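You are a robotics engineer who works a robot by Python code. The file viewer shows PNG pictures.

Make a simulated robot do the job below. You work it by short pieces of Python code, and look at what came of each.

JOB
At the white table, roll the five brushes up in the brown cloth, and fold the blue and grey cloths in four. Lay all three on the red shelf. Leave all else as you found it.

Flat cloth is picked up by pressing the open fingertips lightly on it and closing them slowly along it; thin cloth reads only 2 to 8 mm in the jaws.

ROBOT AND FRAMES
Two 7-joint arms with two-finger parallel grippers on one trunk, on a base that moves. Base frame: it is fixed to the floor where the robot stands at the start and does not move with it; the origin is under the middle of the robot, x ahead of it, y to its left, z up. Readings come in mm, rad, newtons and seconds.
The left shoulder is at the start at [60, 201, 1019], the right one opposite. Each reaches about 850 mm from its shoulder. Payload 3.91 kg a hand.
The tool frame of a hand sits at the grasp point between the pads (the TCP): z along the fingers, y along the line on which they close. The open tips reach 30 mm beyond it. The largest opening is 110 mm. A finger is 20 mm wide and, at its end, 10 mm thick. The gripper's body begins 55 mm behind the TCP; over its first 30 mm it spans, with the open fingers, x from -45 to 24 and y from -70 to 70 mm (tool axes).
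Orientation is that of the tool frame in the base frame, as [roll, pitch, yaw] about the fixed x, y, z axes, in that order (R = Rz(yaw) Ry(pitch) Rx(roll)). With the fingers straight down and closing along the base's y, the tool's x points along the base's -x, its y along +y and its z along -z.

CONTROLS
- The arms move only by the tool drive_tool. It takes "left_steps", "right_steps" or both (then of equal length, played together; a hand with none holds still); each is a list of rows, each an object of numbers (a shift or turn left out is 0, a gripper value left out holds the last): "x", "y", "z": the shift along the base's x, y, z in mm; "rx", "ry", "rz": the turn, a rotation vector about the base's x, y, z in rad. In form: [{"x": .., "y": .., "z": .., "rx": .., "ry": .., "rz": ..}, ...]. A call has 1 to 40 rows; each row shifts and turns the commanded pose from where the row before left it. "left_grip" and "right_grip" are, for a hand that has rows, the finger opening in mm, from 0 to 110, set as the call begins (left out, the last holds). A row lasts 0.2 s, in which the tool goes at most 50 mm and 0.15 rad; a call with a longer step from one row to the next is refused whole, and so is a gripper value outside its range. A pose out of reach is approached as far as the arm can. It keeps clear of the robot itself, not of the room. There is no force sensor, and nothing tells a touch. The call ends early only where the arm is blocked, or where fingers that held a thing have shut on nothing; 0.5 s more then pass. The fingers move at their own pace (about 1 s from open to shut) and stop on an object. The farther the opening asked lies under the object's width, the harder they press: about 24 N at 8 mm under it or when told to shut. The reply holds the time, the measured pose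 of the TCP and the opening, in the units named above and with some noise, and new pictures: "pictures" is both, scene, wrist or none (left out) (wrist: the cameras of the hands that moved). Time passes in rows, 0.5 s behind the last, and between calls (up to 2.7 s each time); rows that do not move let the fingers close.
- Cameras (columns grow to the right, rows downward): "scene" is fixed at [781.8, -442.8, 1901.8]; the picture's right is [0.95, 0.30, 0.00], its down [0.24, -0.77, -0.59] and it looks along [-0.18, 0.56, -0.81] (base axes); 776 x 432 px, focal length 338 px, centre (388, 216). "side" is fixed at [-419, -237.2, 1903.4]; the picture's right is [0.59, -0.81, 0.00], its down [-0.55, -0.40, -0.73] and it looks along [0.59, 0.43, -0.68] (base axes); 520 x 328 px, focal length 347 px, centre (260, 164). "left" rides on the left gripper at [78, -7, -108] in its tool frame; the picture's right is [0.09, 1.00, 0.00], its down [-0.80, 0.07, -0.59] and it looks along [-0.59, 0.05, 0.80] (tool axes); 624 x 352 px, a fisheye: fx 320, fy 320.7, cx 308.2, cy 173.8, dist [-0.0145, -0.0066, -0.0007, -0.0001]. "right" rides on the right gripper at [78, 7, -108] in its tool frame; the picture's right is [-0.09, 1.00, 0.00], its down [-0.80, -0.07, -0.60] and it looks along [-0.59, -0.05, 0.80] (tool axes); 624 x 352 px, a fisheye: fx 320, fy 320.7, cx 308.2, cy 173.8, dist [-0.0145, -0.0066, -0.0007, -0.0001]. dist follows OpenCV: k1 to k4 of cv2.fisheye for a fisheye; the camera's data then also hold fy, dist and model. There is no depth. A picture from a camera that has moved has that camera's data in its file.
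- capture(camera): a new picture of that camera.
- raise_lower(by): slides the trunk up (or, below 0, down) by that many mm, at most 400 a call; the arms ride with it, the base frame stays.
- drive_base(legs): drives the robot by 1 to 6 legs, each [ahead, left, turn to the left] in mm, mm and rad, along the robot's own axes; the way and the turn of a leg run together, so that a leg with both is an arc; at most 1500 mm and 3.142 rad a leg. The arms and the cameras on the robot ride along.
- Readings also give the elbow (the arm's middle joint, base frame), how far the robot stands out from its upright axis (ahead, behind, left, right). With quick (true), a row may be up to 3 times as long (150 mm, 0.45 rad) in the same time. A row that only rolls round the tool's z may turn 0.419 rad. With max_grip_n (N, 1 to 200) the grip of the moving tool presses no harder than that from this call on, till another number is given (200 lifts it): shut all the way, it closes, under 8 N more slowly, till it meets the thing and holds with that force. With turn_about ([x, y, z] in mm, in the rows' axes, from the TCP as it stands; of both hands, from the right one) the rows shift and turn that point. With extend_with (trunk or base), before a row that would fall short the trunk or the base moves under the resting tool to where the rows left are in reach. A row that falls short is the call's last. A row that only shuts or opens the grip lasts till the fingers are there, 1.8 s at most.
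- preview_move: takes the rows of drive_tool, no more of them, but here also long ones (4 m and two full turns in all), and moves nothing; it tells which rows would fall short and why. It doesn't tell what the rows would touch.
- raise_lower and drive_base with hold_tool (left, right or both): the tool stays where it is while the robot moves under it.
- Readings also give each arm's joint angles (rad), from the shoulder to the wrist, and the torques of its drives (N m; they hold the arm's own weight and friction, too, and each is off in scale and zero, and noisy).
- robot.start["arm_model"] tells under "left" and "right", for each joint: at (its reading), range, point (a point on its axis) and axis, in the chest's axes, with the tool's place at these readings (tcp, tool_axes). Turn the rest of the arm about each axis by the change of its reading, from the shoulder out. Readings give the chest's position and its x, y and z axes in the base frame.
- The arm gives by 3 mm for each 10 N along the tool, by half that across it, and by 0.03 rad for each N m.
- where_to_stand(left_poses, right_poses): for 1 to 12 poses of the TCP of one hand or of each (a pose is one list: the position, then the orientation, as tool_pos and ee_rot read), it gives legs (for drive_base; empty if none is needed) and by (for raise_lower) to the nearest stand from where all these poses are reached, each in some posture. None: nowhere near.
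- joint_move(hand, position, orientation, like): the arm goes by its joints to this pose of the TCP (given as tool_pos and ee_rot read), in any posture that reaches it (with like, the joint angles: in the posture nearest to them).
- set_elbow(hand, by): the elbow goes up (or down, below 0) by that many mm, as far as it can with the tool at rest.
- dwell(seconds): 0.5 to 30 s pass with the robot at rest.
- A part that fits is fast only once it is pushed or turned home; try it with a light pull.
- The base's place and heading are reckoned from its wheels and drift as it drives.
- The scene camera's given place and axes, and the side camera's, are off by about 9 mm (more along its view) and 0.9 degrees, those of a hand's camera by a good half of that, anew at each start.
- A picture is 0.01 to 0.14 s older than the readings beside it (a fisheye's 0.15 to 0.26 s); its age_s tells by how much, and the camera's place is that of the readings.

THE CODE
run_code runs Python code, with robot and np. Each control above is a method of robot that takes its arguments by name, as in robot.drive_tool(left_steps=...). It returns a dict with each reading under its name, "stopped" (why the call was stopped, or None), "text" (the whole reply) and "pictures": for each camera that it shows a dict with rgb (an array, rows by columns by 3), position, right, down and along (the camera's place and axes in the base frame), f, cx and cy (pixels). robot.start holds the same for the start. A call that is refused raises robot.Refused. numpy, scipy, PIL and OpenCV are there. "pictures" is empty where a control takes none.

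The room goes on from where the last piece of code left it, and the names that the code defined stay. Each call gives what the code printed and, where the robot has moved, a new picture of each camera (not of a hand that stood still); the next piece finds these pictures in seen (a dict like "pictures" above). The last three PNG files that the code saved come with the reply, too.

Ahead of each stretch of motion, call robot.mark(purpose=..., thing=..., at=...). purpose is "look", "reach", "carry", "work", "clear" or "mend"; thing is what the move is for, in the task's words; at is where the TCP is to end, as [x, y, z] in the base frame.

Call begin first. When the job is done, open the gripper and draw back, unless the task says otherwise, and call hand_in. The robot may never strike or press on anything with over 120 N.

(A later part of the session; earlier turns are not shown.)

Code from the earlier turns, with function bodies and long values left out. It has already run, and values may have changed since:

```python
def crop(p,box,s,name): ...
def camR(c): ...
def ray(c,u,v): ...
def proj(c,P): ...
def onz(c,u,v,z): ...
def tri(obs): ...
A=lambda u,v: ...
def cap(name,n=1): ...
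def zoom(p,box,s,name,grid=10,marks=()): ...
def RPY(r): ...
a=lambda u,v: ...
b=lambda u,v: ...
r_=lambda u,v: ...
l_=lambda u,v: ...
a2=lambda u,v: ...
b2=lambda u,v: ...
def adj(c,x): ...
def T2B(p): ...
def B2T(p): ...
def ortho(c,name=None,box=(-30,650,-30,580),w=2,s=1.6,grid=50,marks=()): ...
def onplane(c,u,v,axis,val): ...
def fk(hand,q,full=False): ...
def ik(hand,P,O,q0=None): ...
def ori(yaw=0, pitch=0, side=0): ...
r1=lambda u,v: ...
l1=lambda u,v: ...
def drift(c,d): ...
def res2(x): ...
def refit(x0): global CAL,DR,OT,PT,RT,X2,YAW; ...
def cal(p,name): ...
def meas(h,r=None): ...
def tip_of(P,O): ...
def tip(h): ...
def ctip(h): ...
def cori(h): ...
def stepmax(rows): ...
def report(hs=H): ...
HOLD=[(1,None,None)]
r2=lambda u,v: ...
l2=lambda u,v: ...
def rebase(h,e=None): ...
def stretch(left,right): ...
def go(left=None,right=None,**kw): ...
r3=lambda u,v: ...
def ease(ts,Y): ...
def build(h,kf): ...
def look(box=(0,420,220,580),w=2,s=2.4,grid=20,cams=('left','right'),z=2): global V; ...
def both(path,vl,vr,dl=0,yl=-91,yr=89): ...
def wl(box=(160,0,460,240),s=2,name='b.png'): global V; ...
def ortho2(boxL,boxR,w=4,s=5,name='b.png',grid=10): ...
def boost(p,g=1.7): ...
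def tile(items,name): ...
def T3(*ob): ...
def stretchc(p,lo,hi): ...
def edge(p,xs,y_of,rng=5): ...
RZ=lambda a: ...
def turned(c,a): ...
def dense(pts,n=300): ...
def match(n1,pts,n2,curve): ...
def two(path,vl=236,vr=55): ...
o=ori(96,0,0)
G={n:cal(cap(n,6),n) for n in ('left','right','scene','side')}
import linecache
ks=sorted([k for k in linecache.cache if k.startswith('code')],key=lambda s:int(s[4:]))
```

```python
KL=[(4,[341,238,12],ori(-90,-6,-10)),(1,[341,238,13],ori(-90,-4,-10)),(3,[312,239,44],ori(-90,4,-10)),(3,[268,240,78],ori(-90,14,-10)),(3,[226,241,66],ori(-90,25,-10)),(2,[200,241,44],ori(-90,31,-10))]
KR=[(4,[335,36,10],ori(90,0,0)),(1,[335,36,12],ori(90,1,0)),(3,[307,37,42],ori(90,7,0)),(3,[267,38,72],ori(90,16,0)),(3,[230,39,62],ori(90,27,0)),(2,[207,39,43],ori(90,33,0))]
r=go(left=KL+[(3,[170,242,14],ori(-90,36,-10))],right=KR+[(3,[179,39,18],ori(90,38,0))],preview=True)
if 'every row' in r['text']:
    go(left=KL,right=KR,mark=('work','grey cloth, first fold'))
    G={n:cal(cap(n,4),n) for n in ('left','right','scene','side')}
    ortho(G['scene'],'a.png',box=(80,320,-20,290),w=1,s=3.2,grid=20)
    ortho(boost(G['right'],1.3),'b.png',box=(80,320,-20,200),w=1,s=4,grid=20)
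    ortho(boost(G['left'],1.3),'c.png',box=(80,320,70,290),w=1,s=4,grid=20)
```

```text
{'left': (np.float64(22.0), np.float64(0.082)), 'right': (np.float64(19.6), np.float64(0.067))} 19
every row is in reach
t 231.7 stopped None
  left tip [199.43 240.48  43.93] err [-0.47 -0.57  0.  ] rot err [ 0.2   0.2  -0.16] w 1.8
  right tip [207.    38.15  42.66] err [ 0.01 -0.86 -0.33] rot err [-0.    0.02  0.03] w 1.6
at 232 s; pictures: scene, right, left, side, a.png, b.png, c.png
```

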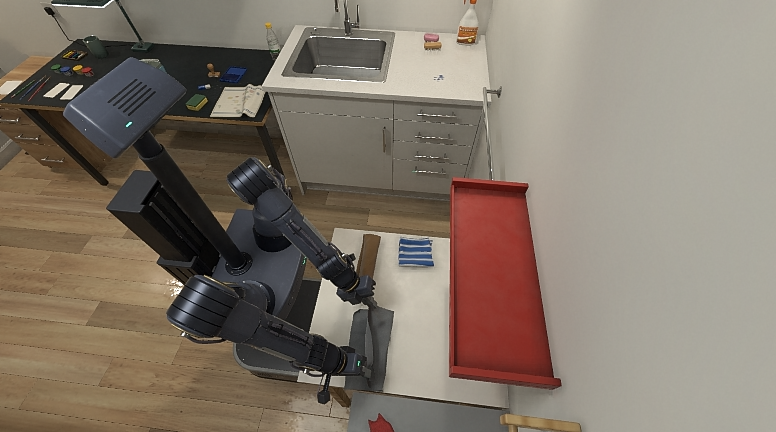

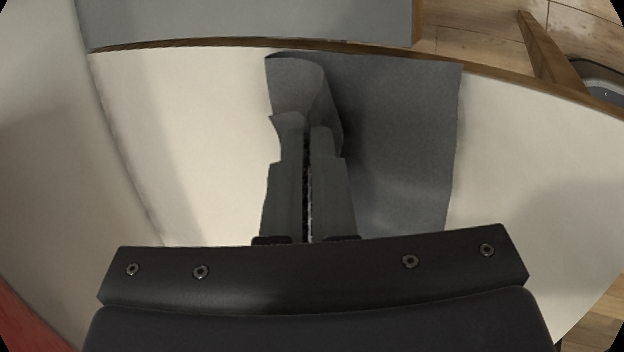

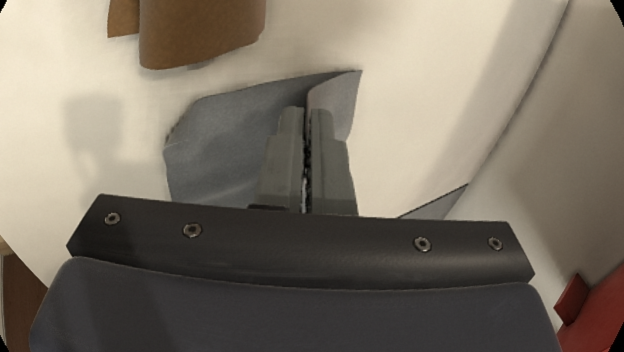

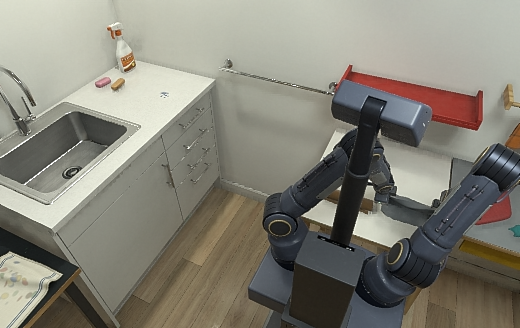

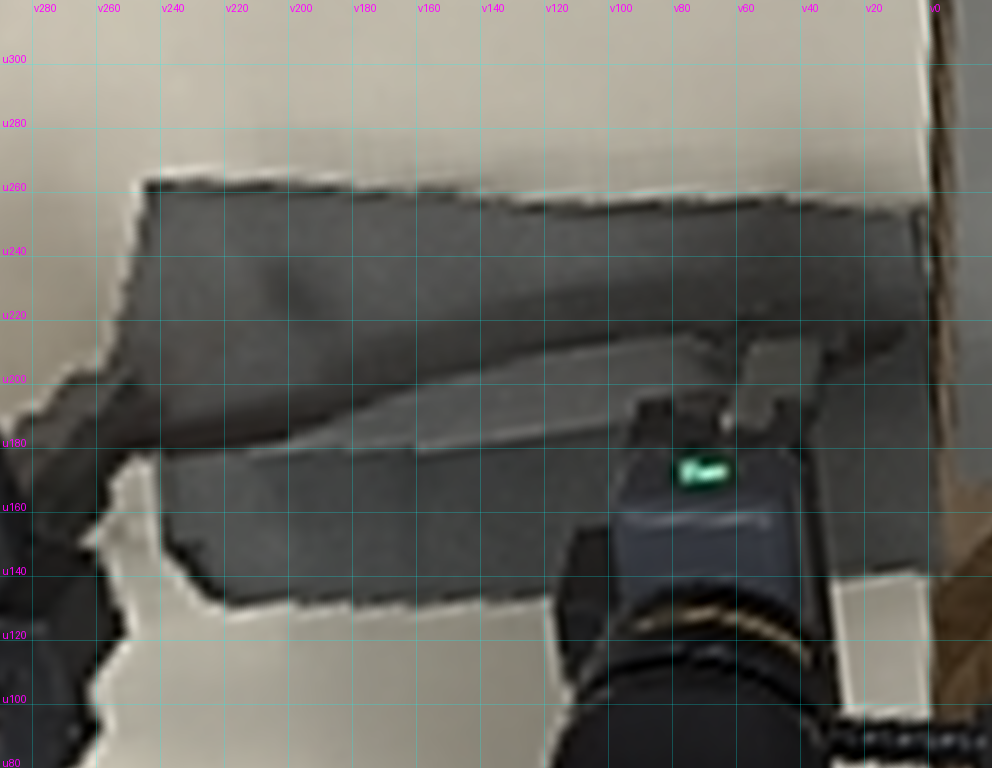

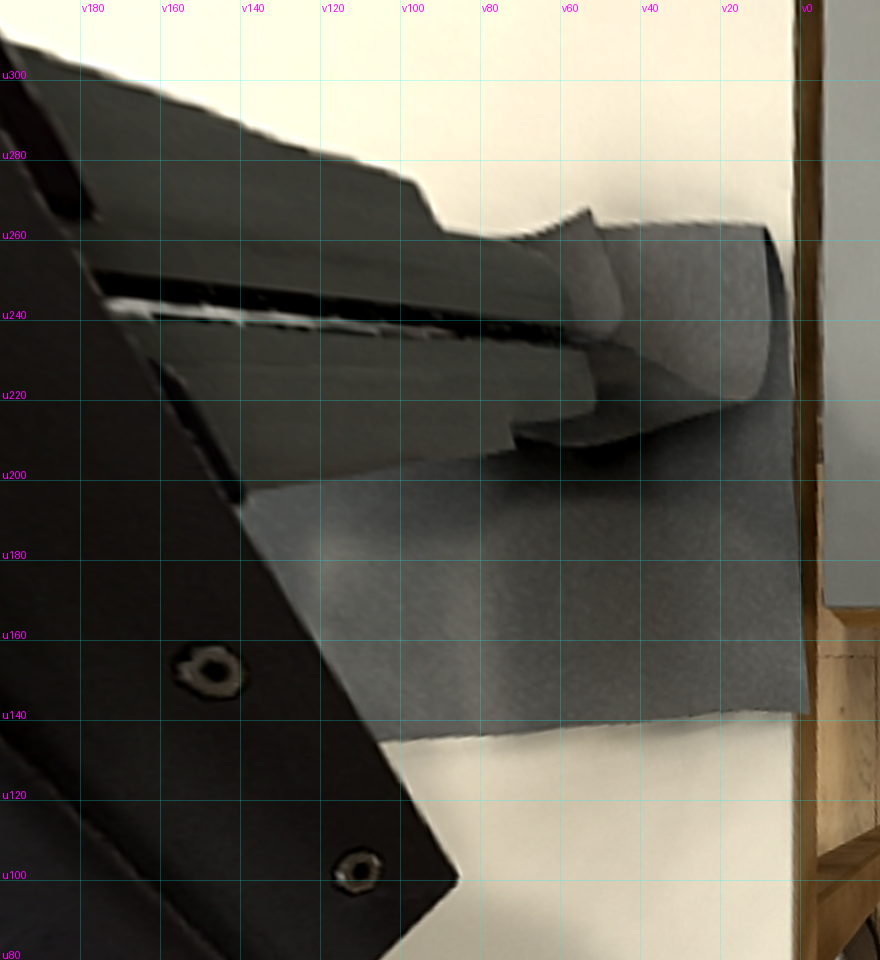

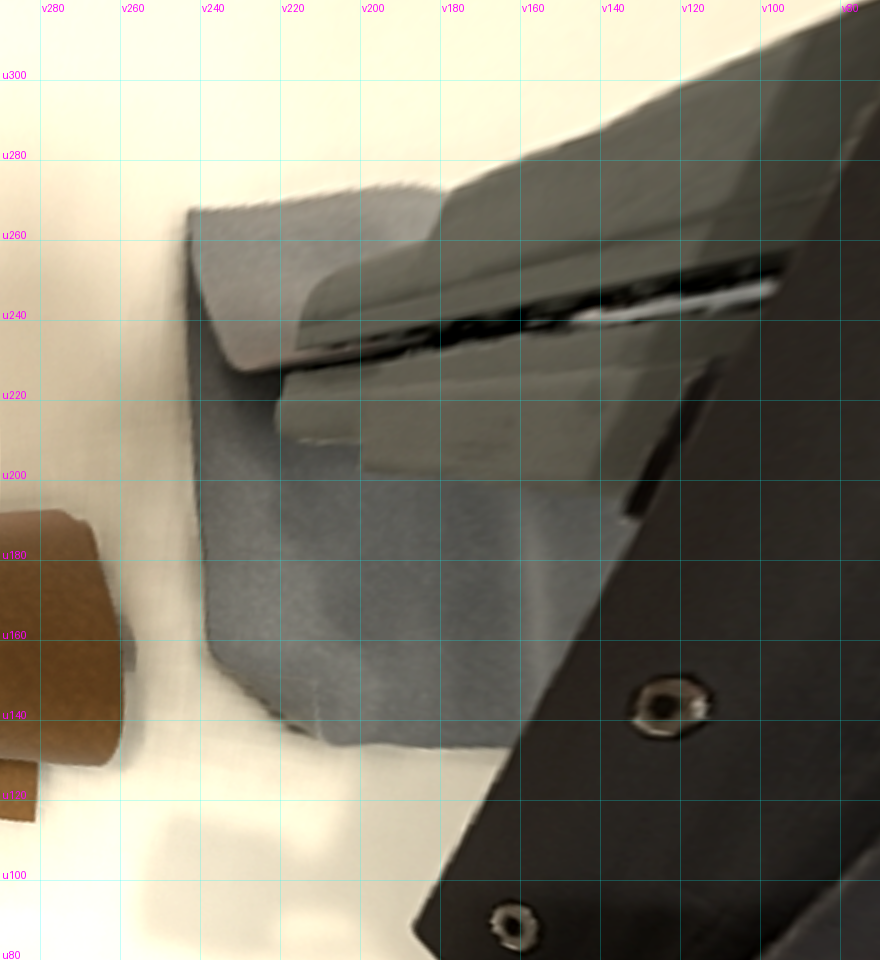

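```python
go(left=[(2,[180,234,30],ori(-88,35,-7)),(3,[166,229.5,17],ori(-88,38,-4))],right=[(2,[194,31,31],ori(92,36,0)),(3,[184,27,18],ori(92,38,0))],mark=('work','grey cloth, first fold'))
G={n:cal(cap(n,4),n) for n in ('left','right','scene','side')}
ortho(G['scene'],'a.png',box=(80,320,-20,290),w=1,s=3.2,grid=20)
zoom(boost(G['right'],1.6),(200,30,480,240),3.8,'b.png',20)
zoom(boost(G['left'],1.6),(160,30,440,240),3.8,'c.png',20)
```

```text
t 233.3 stopped None
  left tip [165.93 228.93  16.42] err [-0.04 -0.49 -0.56] rot err [-0.16  0.08 -0.05] w 1.8
  right tip [183.97  26.75  17.96] err [ 0.01 -0.38 -0.01] rot err [ 0.31  0.09 -0.  ] w 1.6
at 233 s; pictures: scene, right, left, side, a.png, b.png, c.png
```

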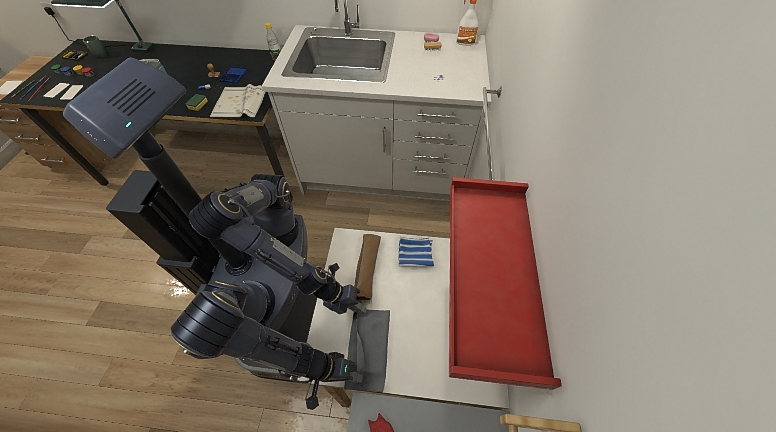

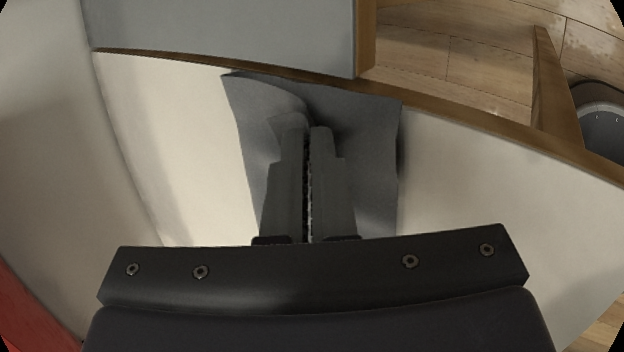

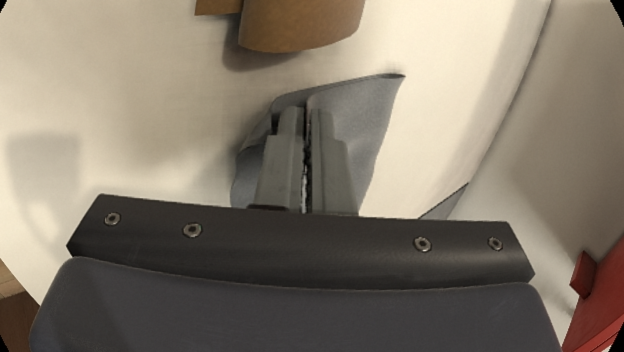

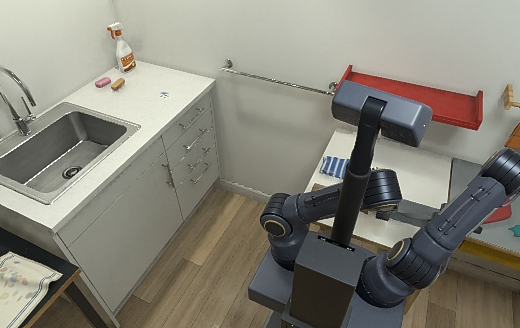

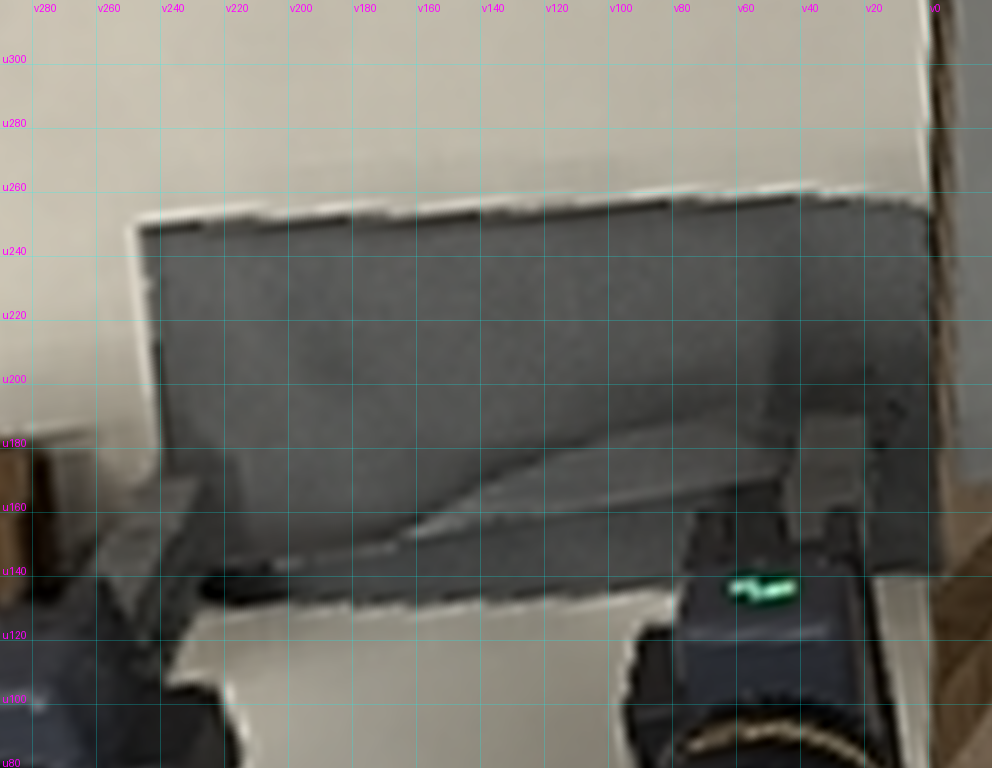

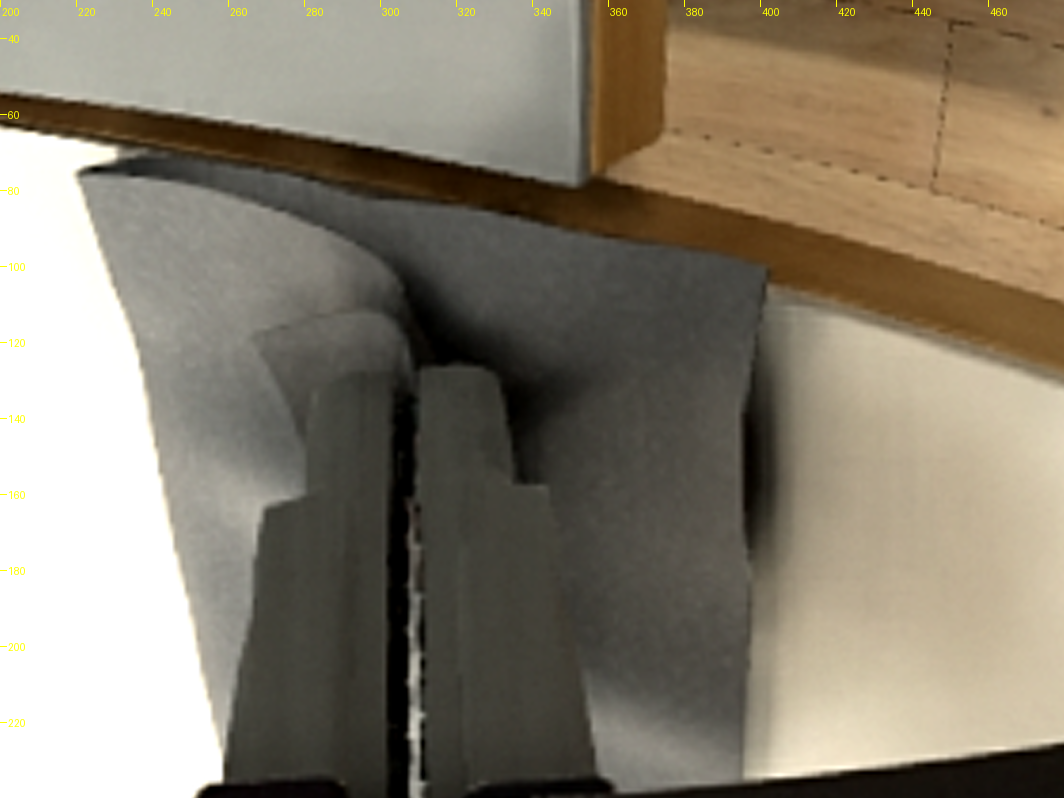

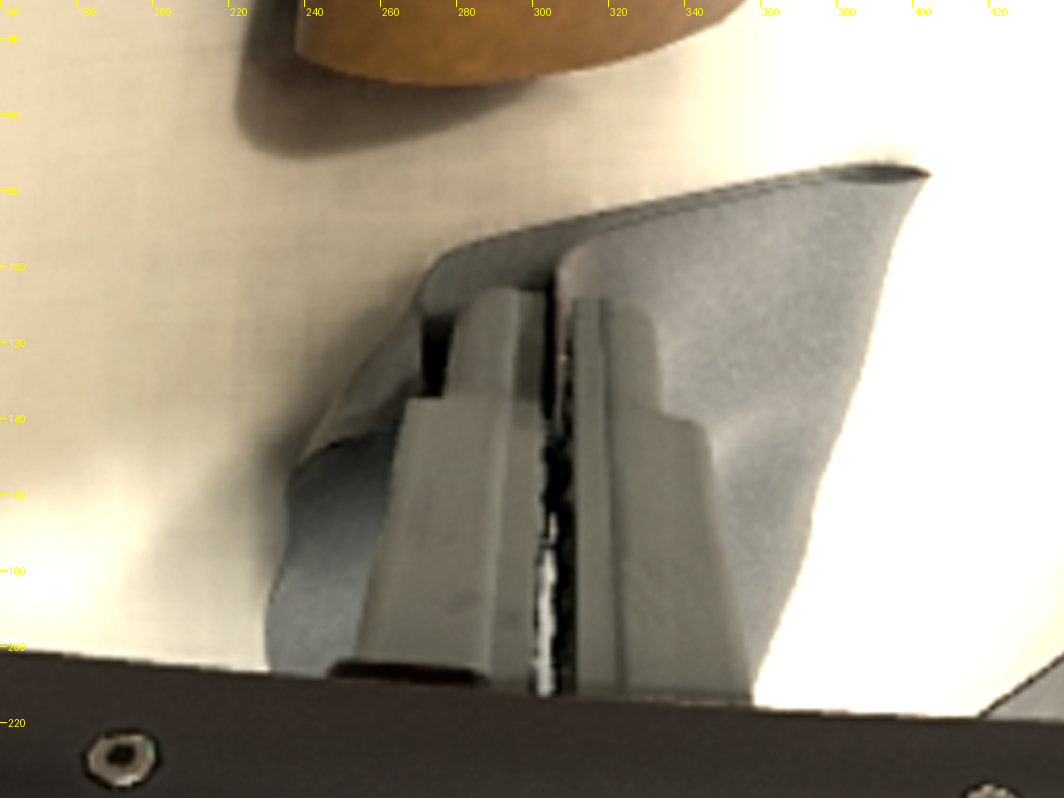

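```python
go(left=HOLD,right=HOLD,lg=16,rg=16,max_grip_n=200,mark=('clear','grey cloth'),quiet=True)
go(left=[(3,[140,234,19],ori(-88,38,-4)),(2,[120,238,40],ori(-88,32,-4)),(4,[130,262,75],ori(-88,12,-8))],
   right=[(3,[163,26,40],ori(92,32,0)),(2,[160,24,52],ori(84,24,0)),(4,[172,22,56],ori(56,12,0))],mark=('clear','grey cloth','left'))
G={n:cal(cap(n,4),n) for n in ('left','right','scene','side')}
ortho(G['scene'],'a.png',box=(80,320,-20,290),w=1,s=3.2,grid=20)
zoom(boost(G['right'],1.6),(160,20,480,240),3.4,'b.png',20)
zoom(boost(G['left'],1.6),(200,20,520,240),3.4,'c.png',20)
```

```text
t 237.5 stopped None
  left tip [129.31 262.07  74.38] err [-0.7   0.12 -0.63] rot err [-0.07 -0.06 -0.2 ] w 15.8
  right tip [172.33  21.44  55.57] err [ 0.37 -0.6  -0.42] rot err [ 0.08  0.07 -0.01] w 15.8
at 238 s; pictures: scene, right, left, side, a.png, b.png, c.png
```

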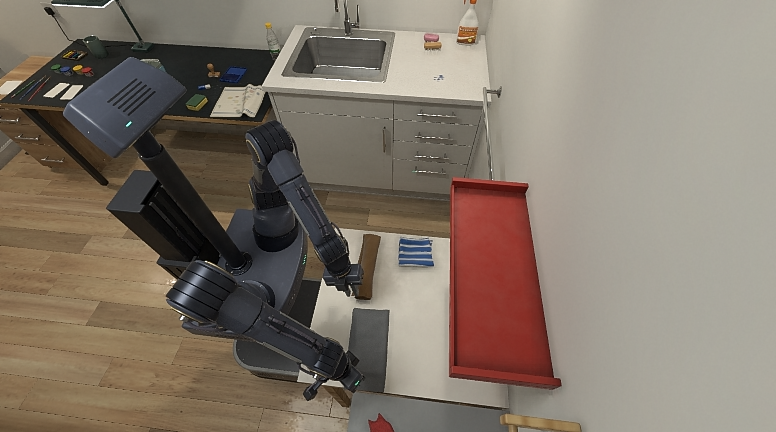

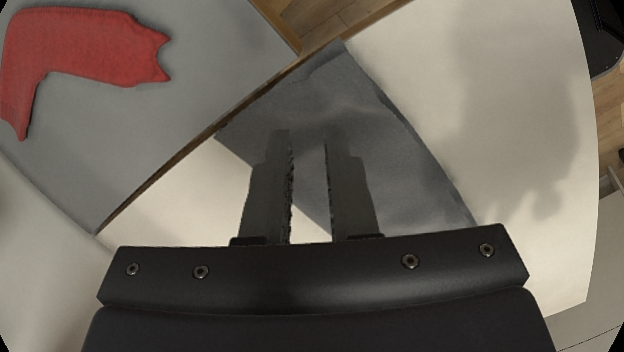

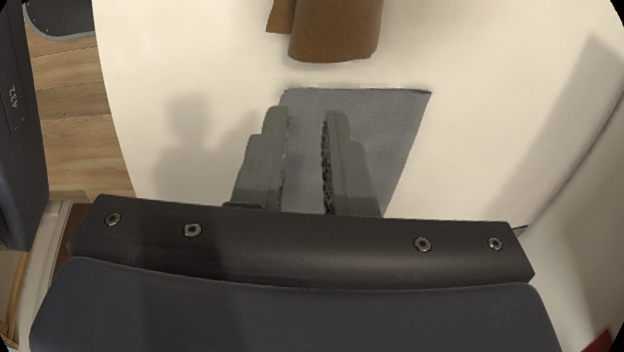

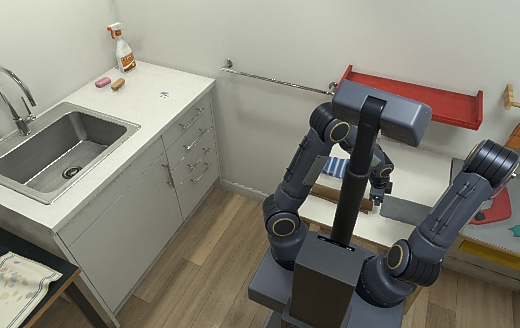

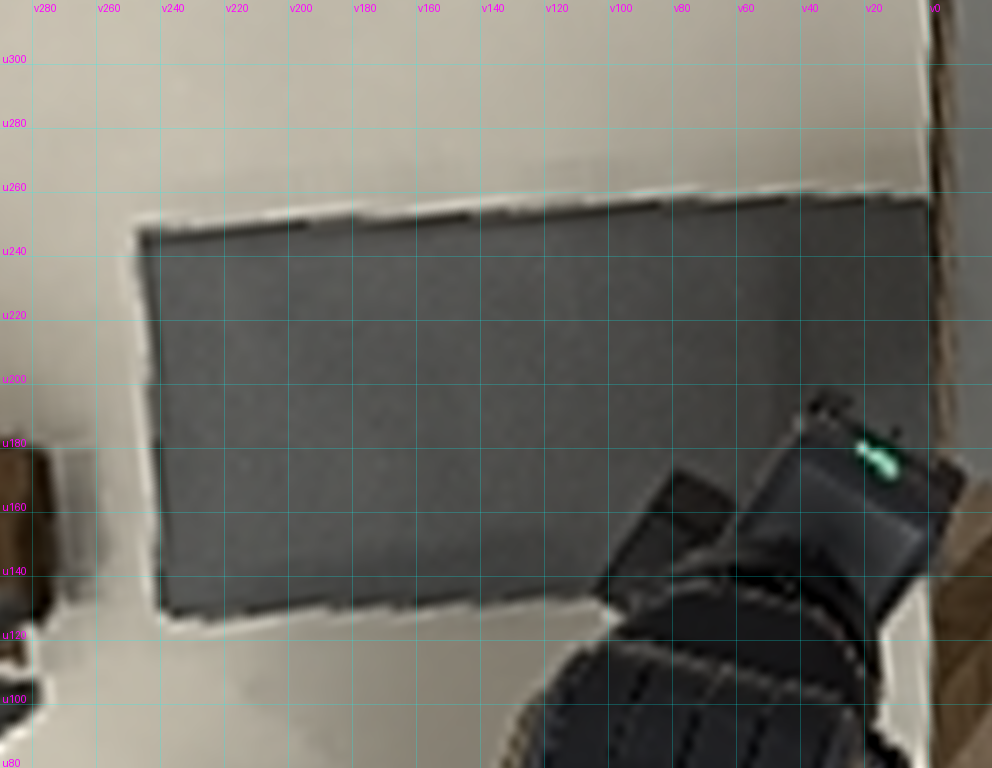

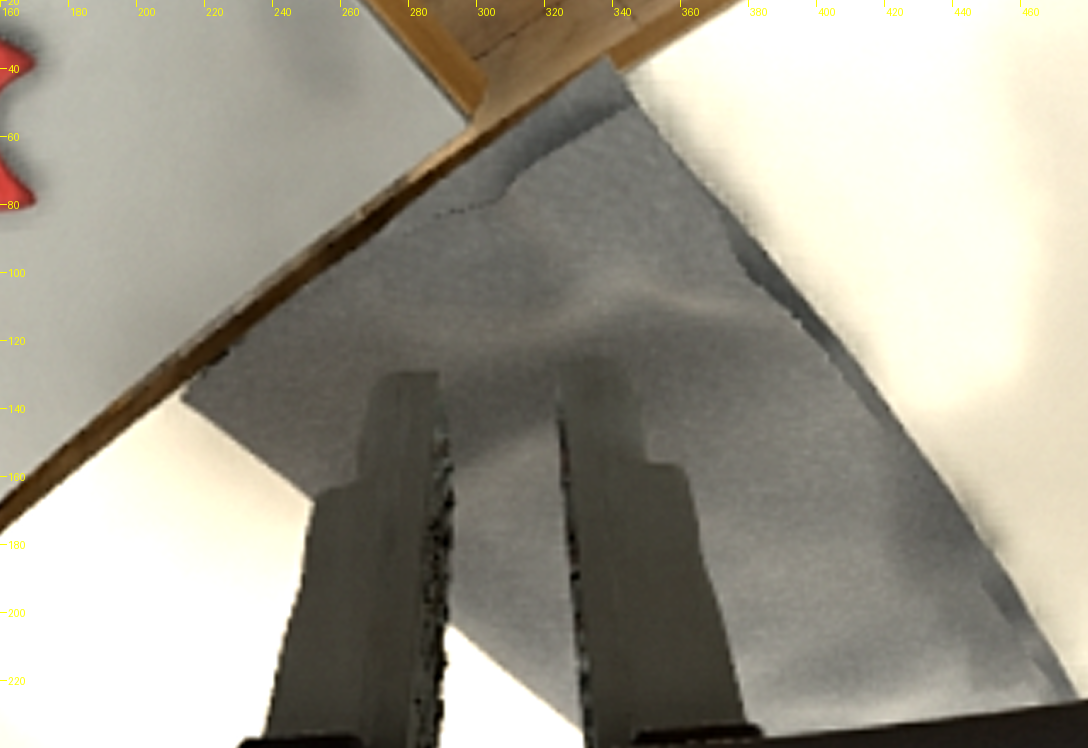

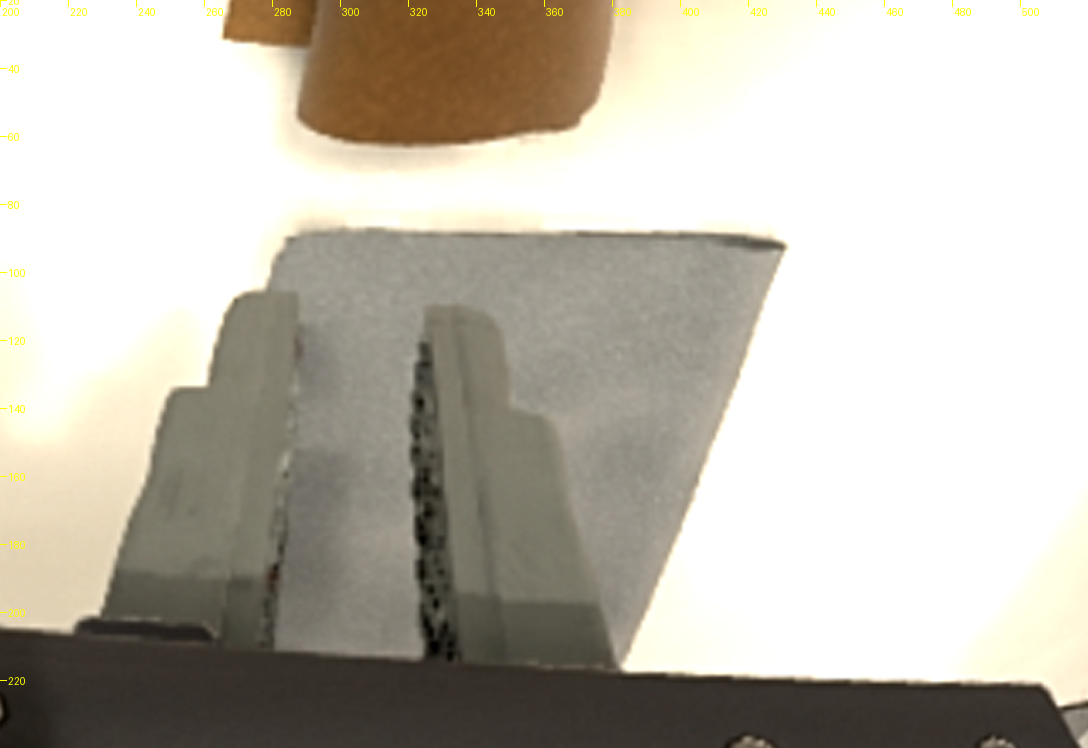

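```python
G={n:cal(cap(n,10),n) for n in ('left','right','scene')}
ortho(stretchc(G['right'],40,160),'b.png',box=(125,275,-20,80),w=1.5,s=6.5,grid=10)
ortho(stretchc(G['left'],40,200),'c.png',box=(110,270,180,280),w=1.5,s=6.5,grid=10)
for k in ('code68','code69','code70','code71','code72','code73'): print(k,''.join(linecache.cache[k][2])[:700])
```

```text
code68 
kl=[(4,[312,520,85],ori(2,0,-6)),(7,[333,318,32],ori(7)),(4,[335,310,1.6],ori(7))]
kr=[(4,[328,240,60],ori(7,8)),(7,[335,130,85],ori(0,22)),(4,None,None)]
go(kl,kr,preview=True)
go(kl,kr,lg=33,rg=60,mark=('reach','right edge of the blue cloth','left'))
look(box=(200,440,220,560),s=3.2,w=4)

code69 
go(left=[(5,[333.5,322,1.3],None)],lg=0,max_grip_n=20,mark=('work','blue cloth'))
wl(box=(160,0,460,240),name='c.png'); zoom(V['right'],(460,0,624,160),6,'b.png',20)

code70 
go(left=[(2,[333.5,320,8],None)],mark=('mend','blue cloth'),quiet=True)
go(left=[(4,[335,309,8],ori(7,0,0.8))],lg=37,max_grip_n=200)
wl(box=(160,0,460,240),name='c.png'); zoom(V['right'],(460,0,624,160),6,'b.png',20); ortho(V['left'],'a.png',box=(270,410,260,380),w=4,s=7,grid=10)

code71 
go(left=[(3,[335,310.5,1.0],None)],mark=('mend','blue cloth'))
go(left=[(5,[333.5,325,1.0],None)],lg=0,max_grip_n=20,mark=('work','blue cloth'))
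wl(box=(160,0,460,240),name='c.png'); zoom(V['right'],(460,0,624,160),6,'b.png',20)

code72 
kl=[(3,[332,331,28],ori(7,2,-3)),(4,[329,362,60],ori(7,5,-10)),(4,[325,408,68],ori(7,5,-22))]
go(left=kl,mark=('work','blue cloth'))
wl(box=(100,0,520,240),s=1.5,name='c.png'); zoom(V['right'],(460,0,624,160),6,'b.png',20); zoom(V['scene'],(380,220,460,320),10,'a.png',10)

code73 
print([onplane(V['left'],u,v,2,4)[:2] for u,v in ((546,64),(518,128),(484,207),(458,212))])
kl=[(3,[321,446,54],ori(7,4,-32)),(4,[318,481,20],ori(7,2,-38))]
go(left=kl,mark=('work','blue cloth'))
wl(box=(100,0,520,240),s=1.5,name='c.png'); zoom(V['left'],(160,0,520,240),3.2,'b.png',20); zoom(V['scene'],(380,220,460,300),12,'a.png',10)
at 238 s; pictures: b.png, c.png
```

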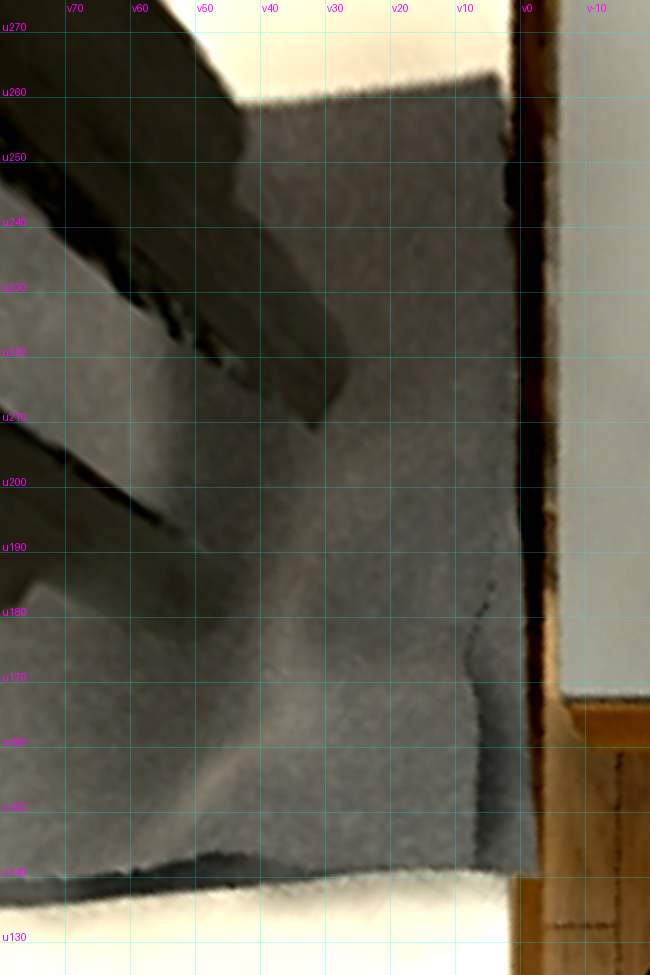

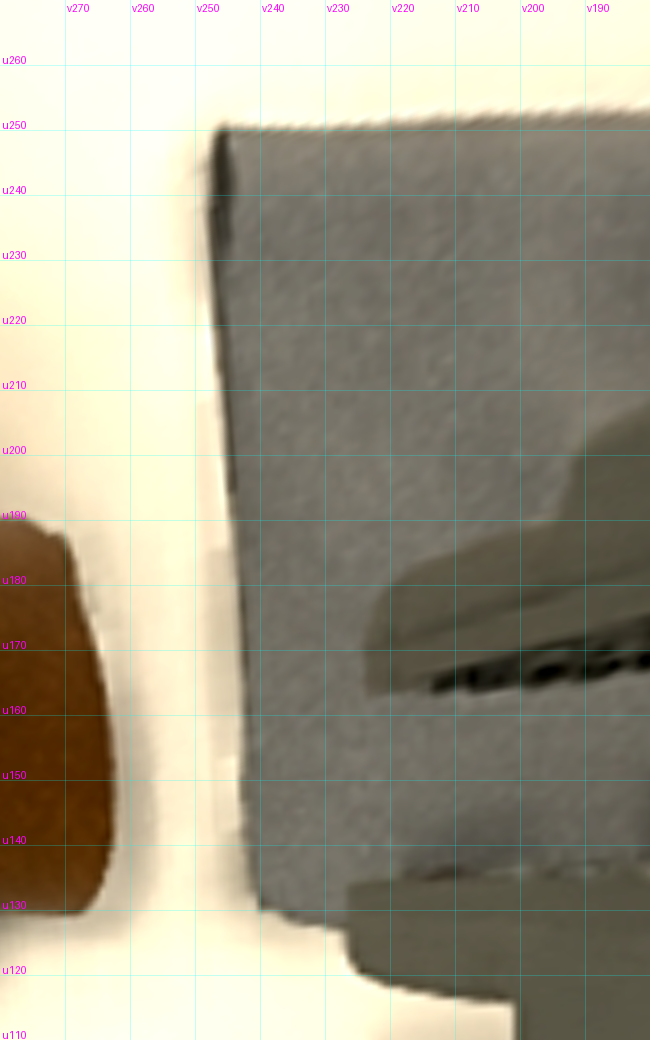

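```python
o=ori(3,0,-3)
KL=[(5,[210,340,80],ori(-45,8,-6)),(6,[312,418,45],ori(6,0,0)),(2,None,None)]
KR=[(7,[198,22,22],ori(8,2,-3)),(2,[200,22,9],o),(2,[200,22,3.7],o),(2,None,None)]
r=go(left=KL,right=KR,preview=True)
go(left=KL,right=KR,lg=40,rg=30,mark=('reach','right edge of the grey cloth','right'))
G={n:cal(cap(n,6),n) for n in ('left','right','scene')}
ortho(stretchc(G['right'],30,150),'a.png',box=(125,275,-20,100),w=1.5,s=6.5,grid=10)
zoom(stretchc(G['right'],20,150),(220,20,440,220),4.6,'b.png',20)
zoom(boost(G['left'],1.2),(100,0,460,240),3,'c.png',20)
```

```text
{'left': (np.float64(21.4), np.float64(0.142)), 'right': (np.float64(7.6), np.float64(0.146))} 18
every row is in reach
t 241.8 stopped None
  left tip [311.97 418.21  44.83] err [ 0.05  0.26 -0.17] rot err [-0.11  0.16 -0.37] w 39.8
  right tip [200.37  21.59   5.26] err [ 0.41 -0.52  1.57] rot err [ 0.21  0.08 -0.12] w 29.7
at 242 s; pictures: scene, right, left, side, a.png, b.png, c.png
```

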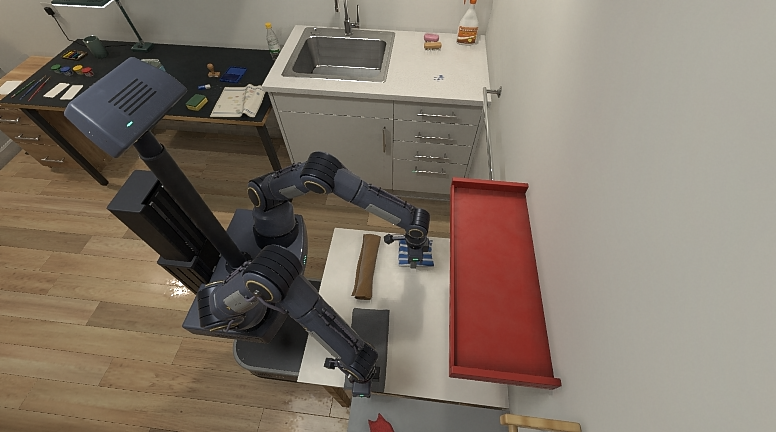

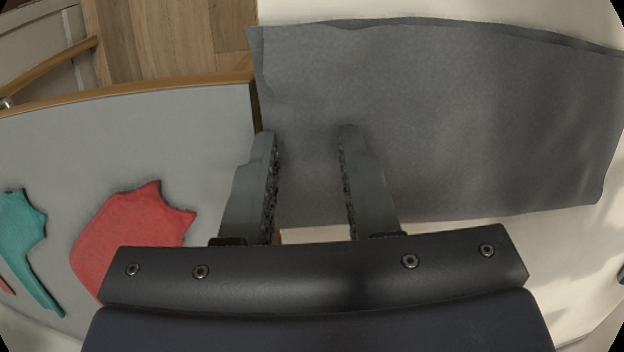

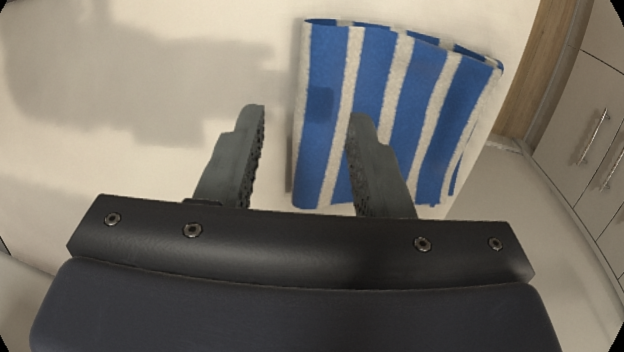

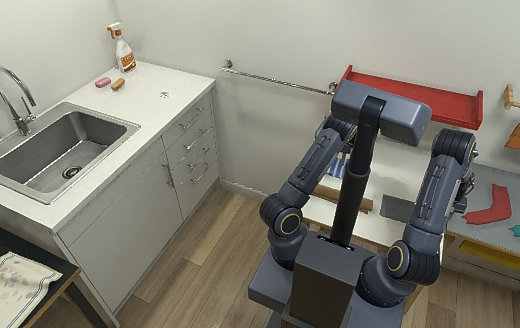

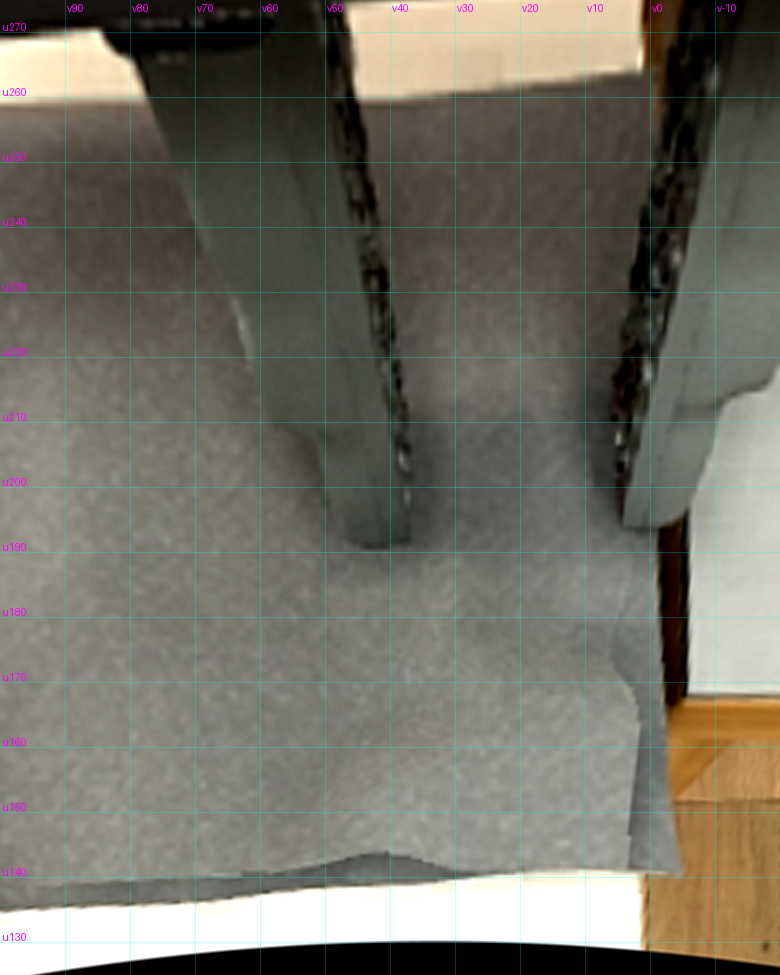

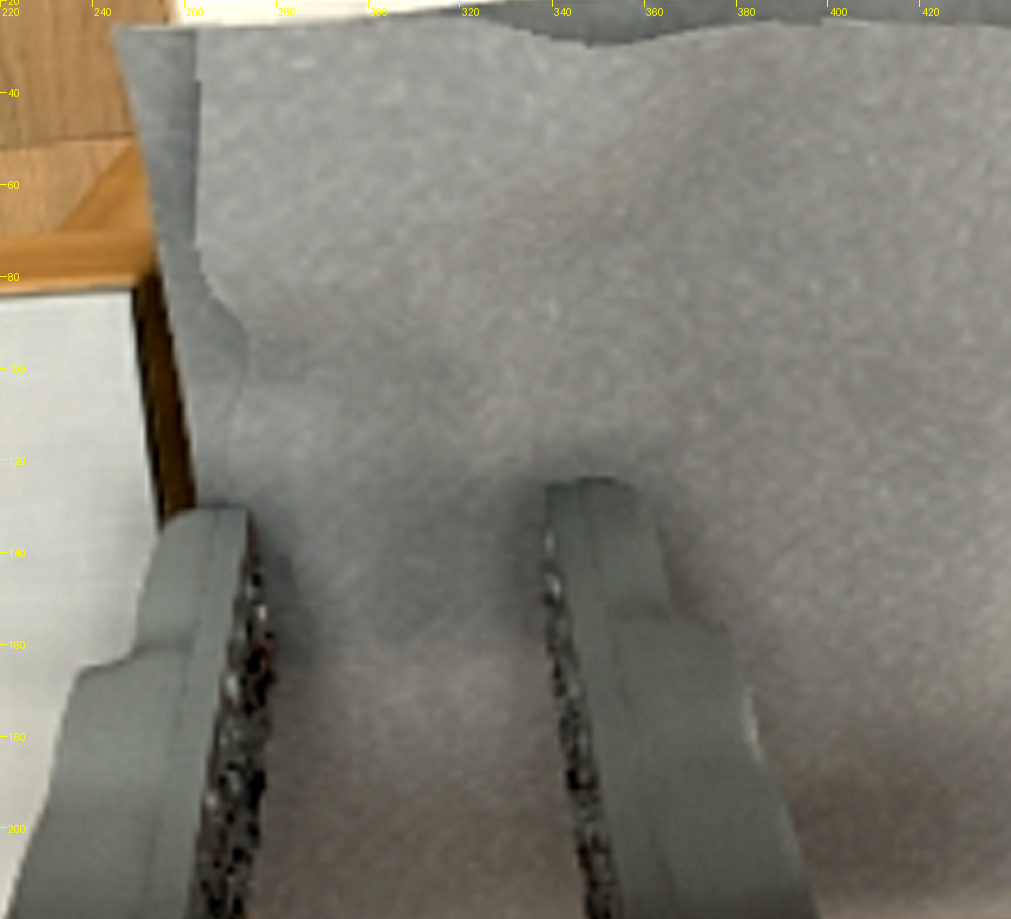

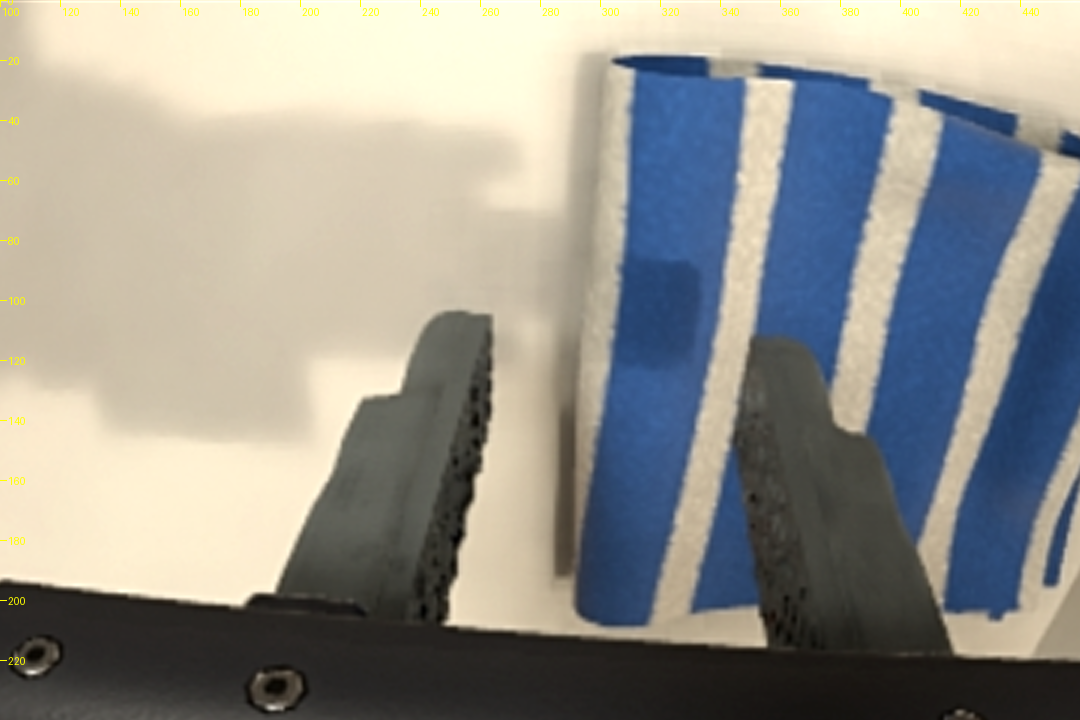

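```python
go(right=[(2,[200,26.5,3.7],None)],rg=39,mark=('work','right edge of the grey cloth'))
G={n:cal(cap(n,8),n) for n in ('right',)}
ortho(stretchc(G['right'],30,150),'a.png',box=(125,275,-20,100),w=1.5,s=6.5,grid=10)
zoom(stretchc(G['right'],20,150),(220,20,440,220),4.6,'b.png',20)
```

```text
t 242.7 stopped None
  right tip [200.47  25.17   5.57] err [ 0.45 -1.26  1.87] rot err [-0.13 -0.05 -0.23] w 38.2
at 243 s; pictures: scene, right, side, a.png, b.png
```

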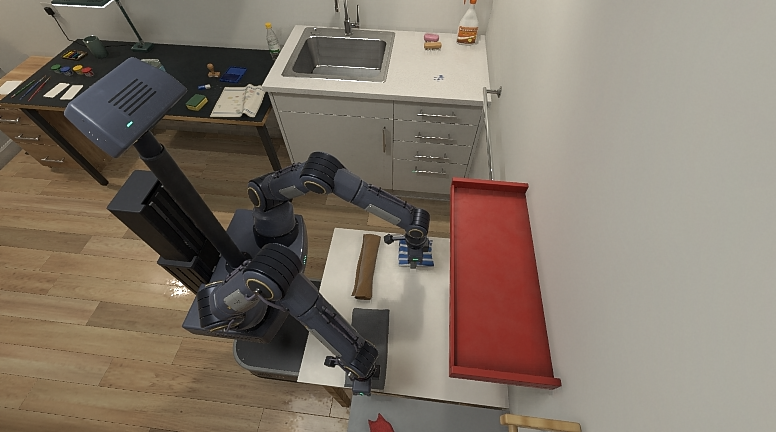

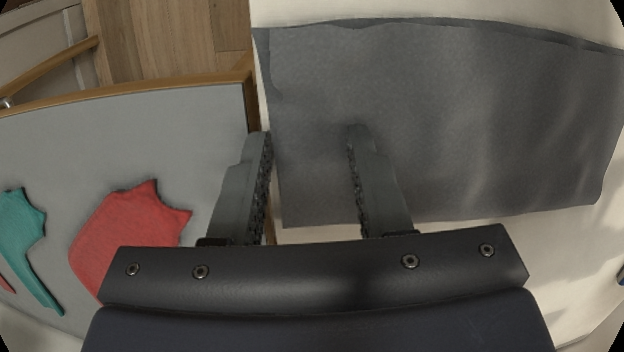

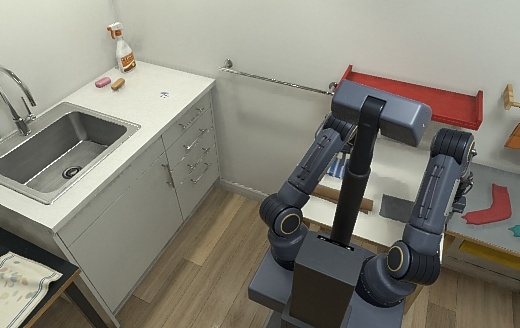

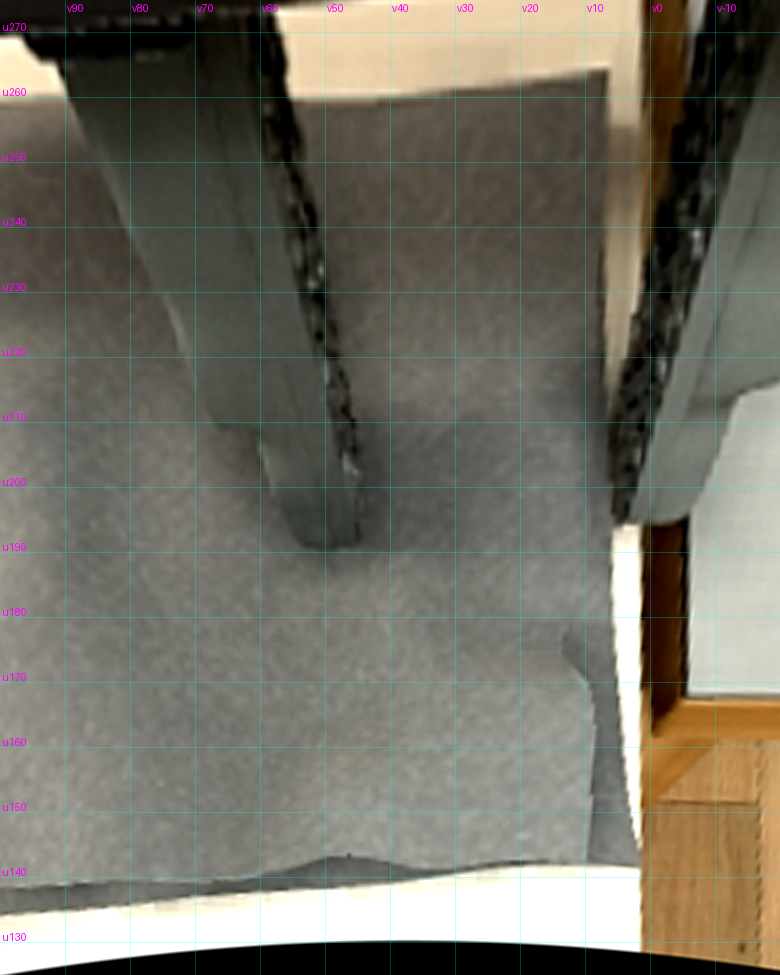

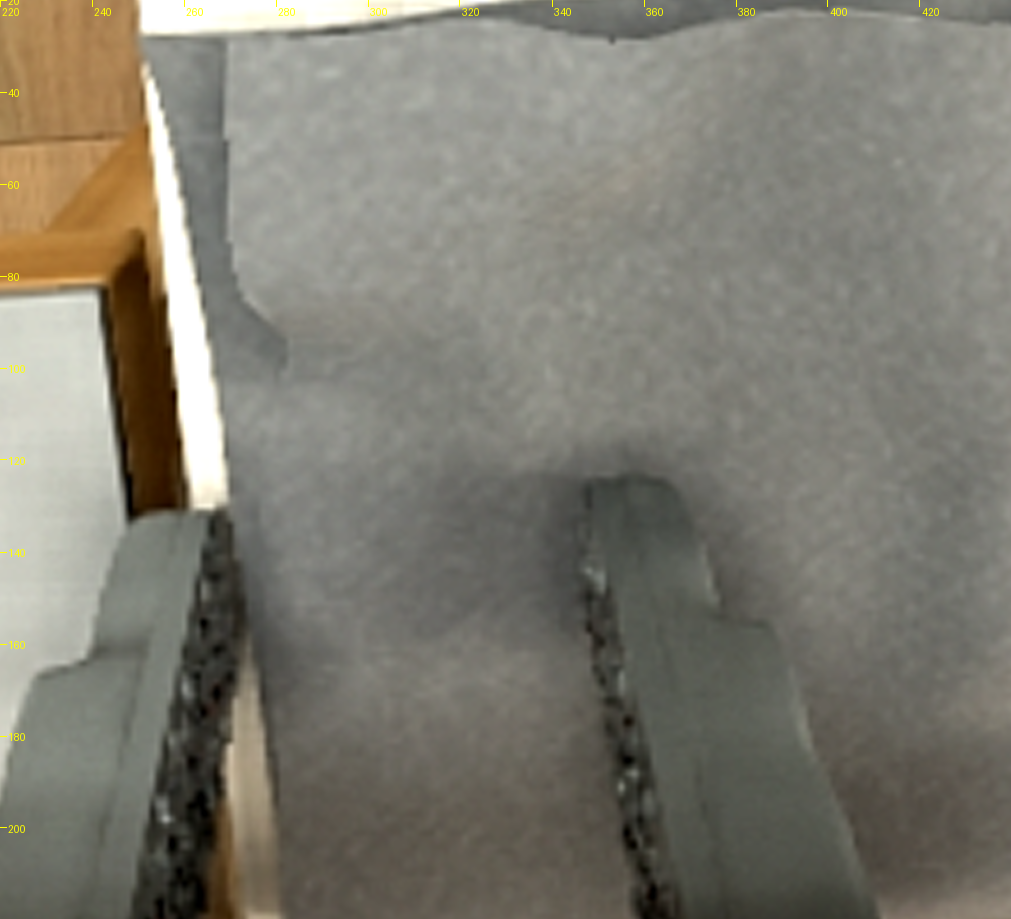

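```python
go(right=[(2,[200,29.5,3.7],None),(2,[200,29.5,1.2],ori(3,0,0.3))],rg=31,mark=('reach','right edge of the grey cloth'))
go(right=[(5,[199.5,41,1.2],None)],rg=0,max_grip_n=20,mark=('work','grey cloth, second fold'))
G={n:cal(cap(n,8),n) for n in ('right',)}
ortho(stretchc(G['right'],30,150),'a.png',box=(125,275,-20,100),w=1.5,s=6.5,grid=10)
zoom(stretchc(G['right'],20,150),(220,10,440,220),4.6,'b.png',20)
```

```text
t 243.8 stopped None
  right tip [200.67  28.34   4.43] err [ 0.53 -1.12  3.23] rot err [-0.08 -0.28 -0.12] w 30.9
t 245.1 stopped None
  right tip [200.76  39.42   4.43] err [ 1.13 -1.32  3.23] rot err [-0.49 -0.24 -0.24] w 1.8
at 245 s; pictures: scene, right, side, a.png, b.png
```

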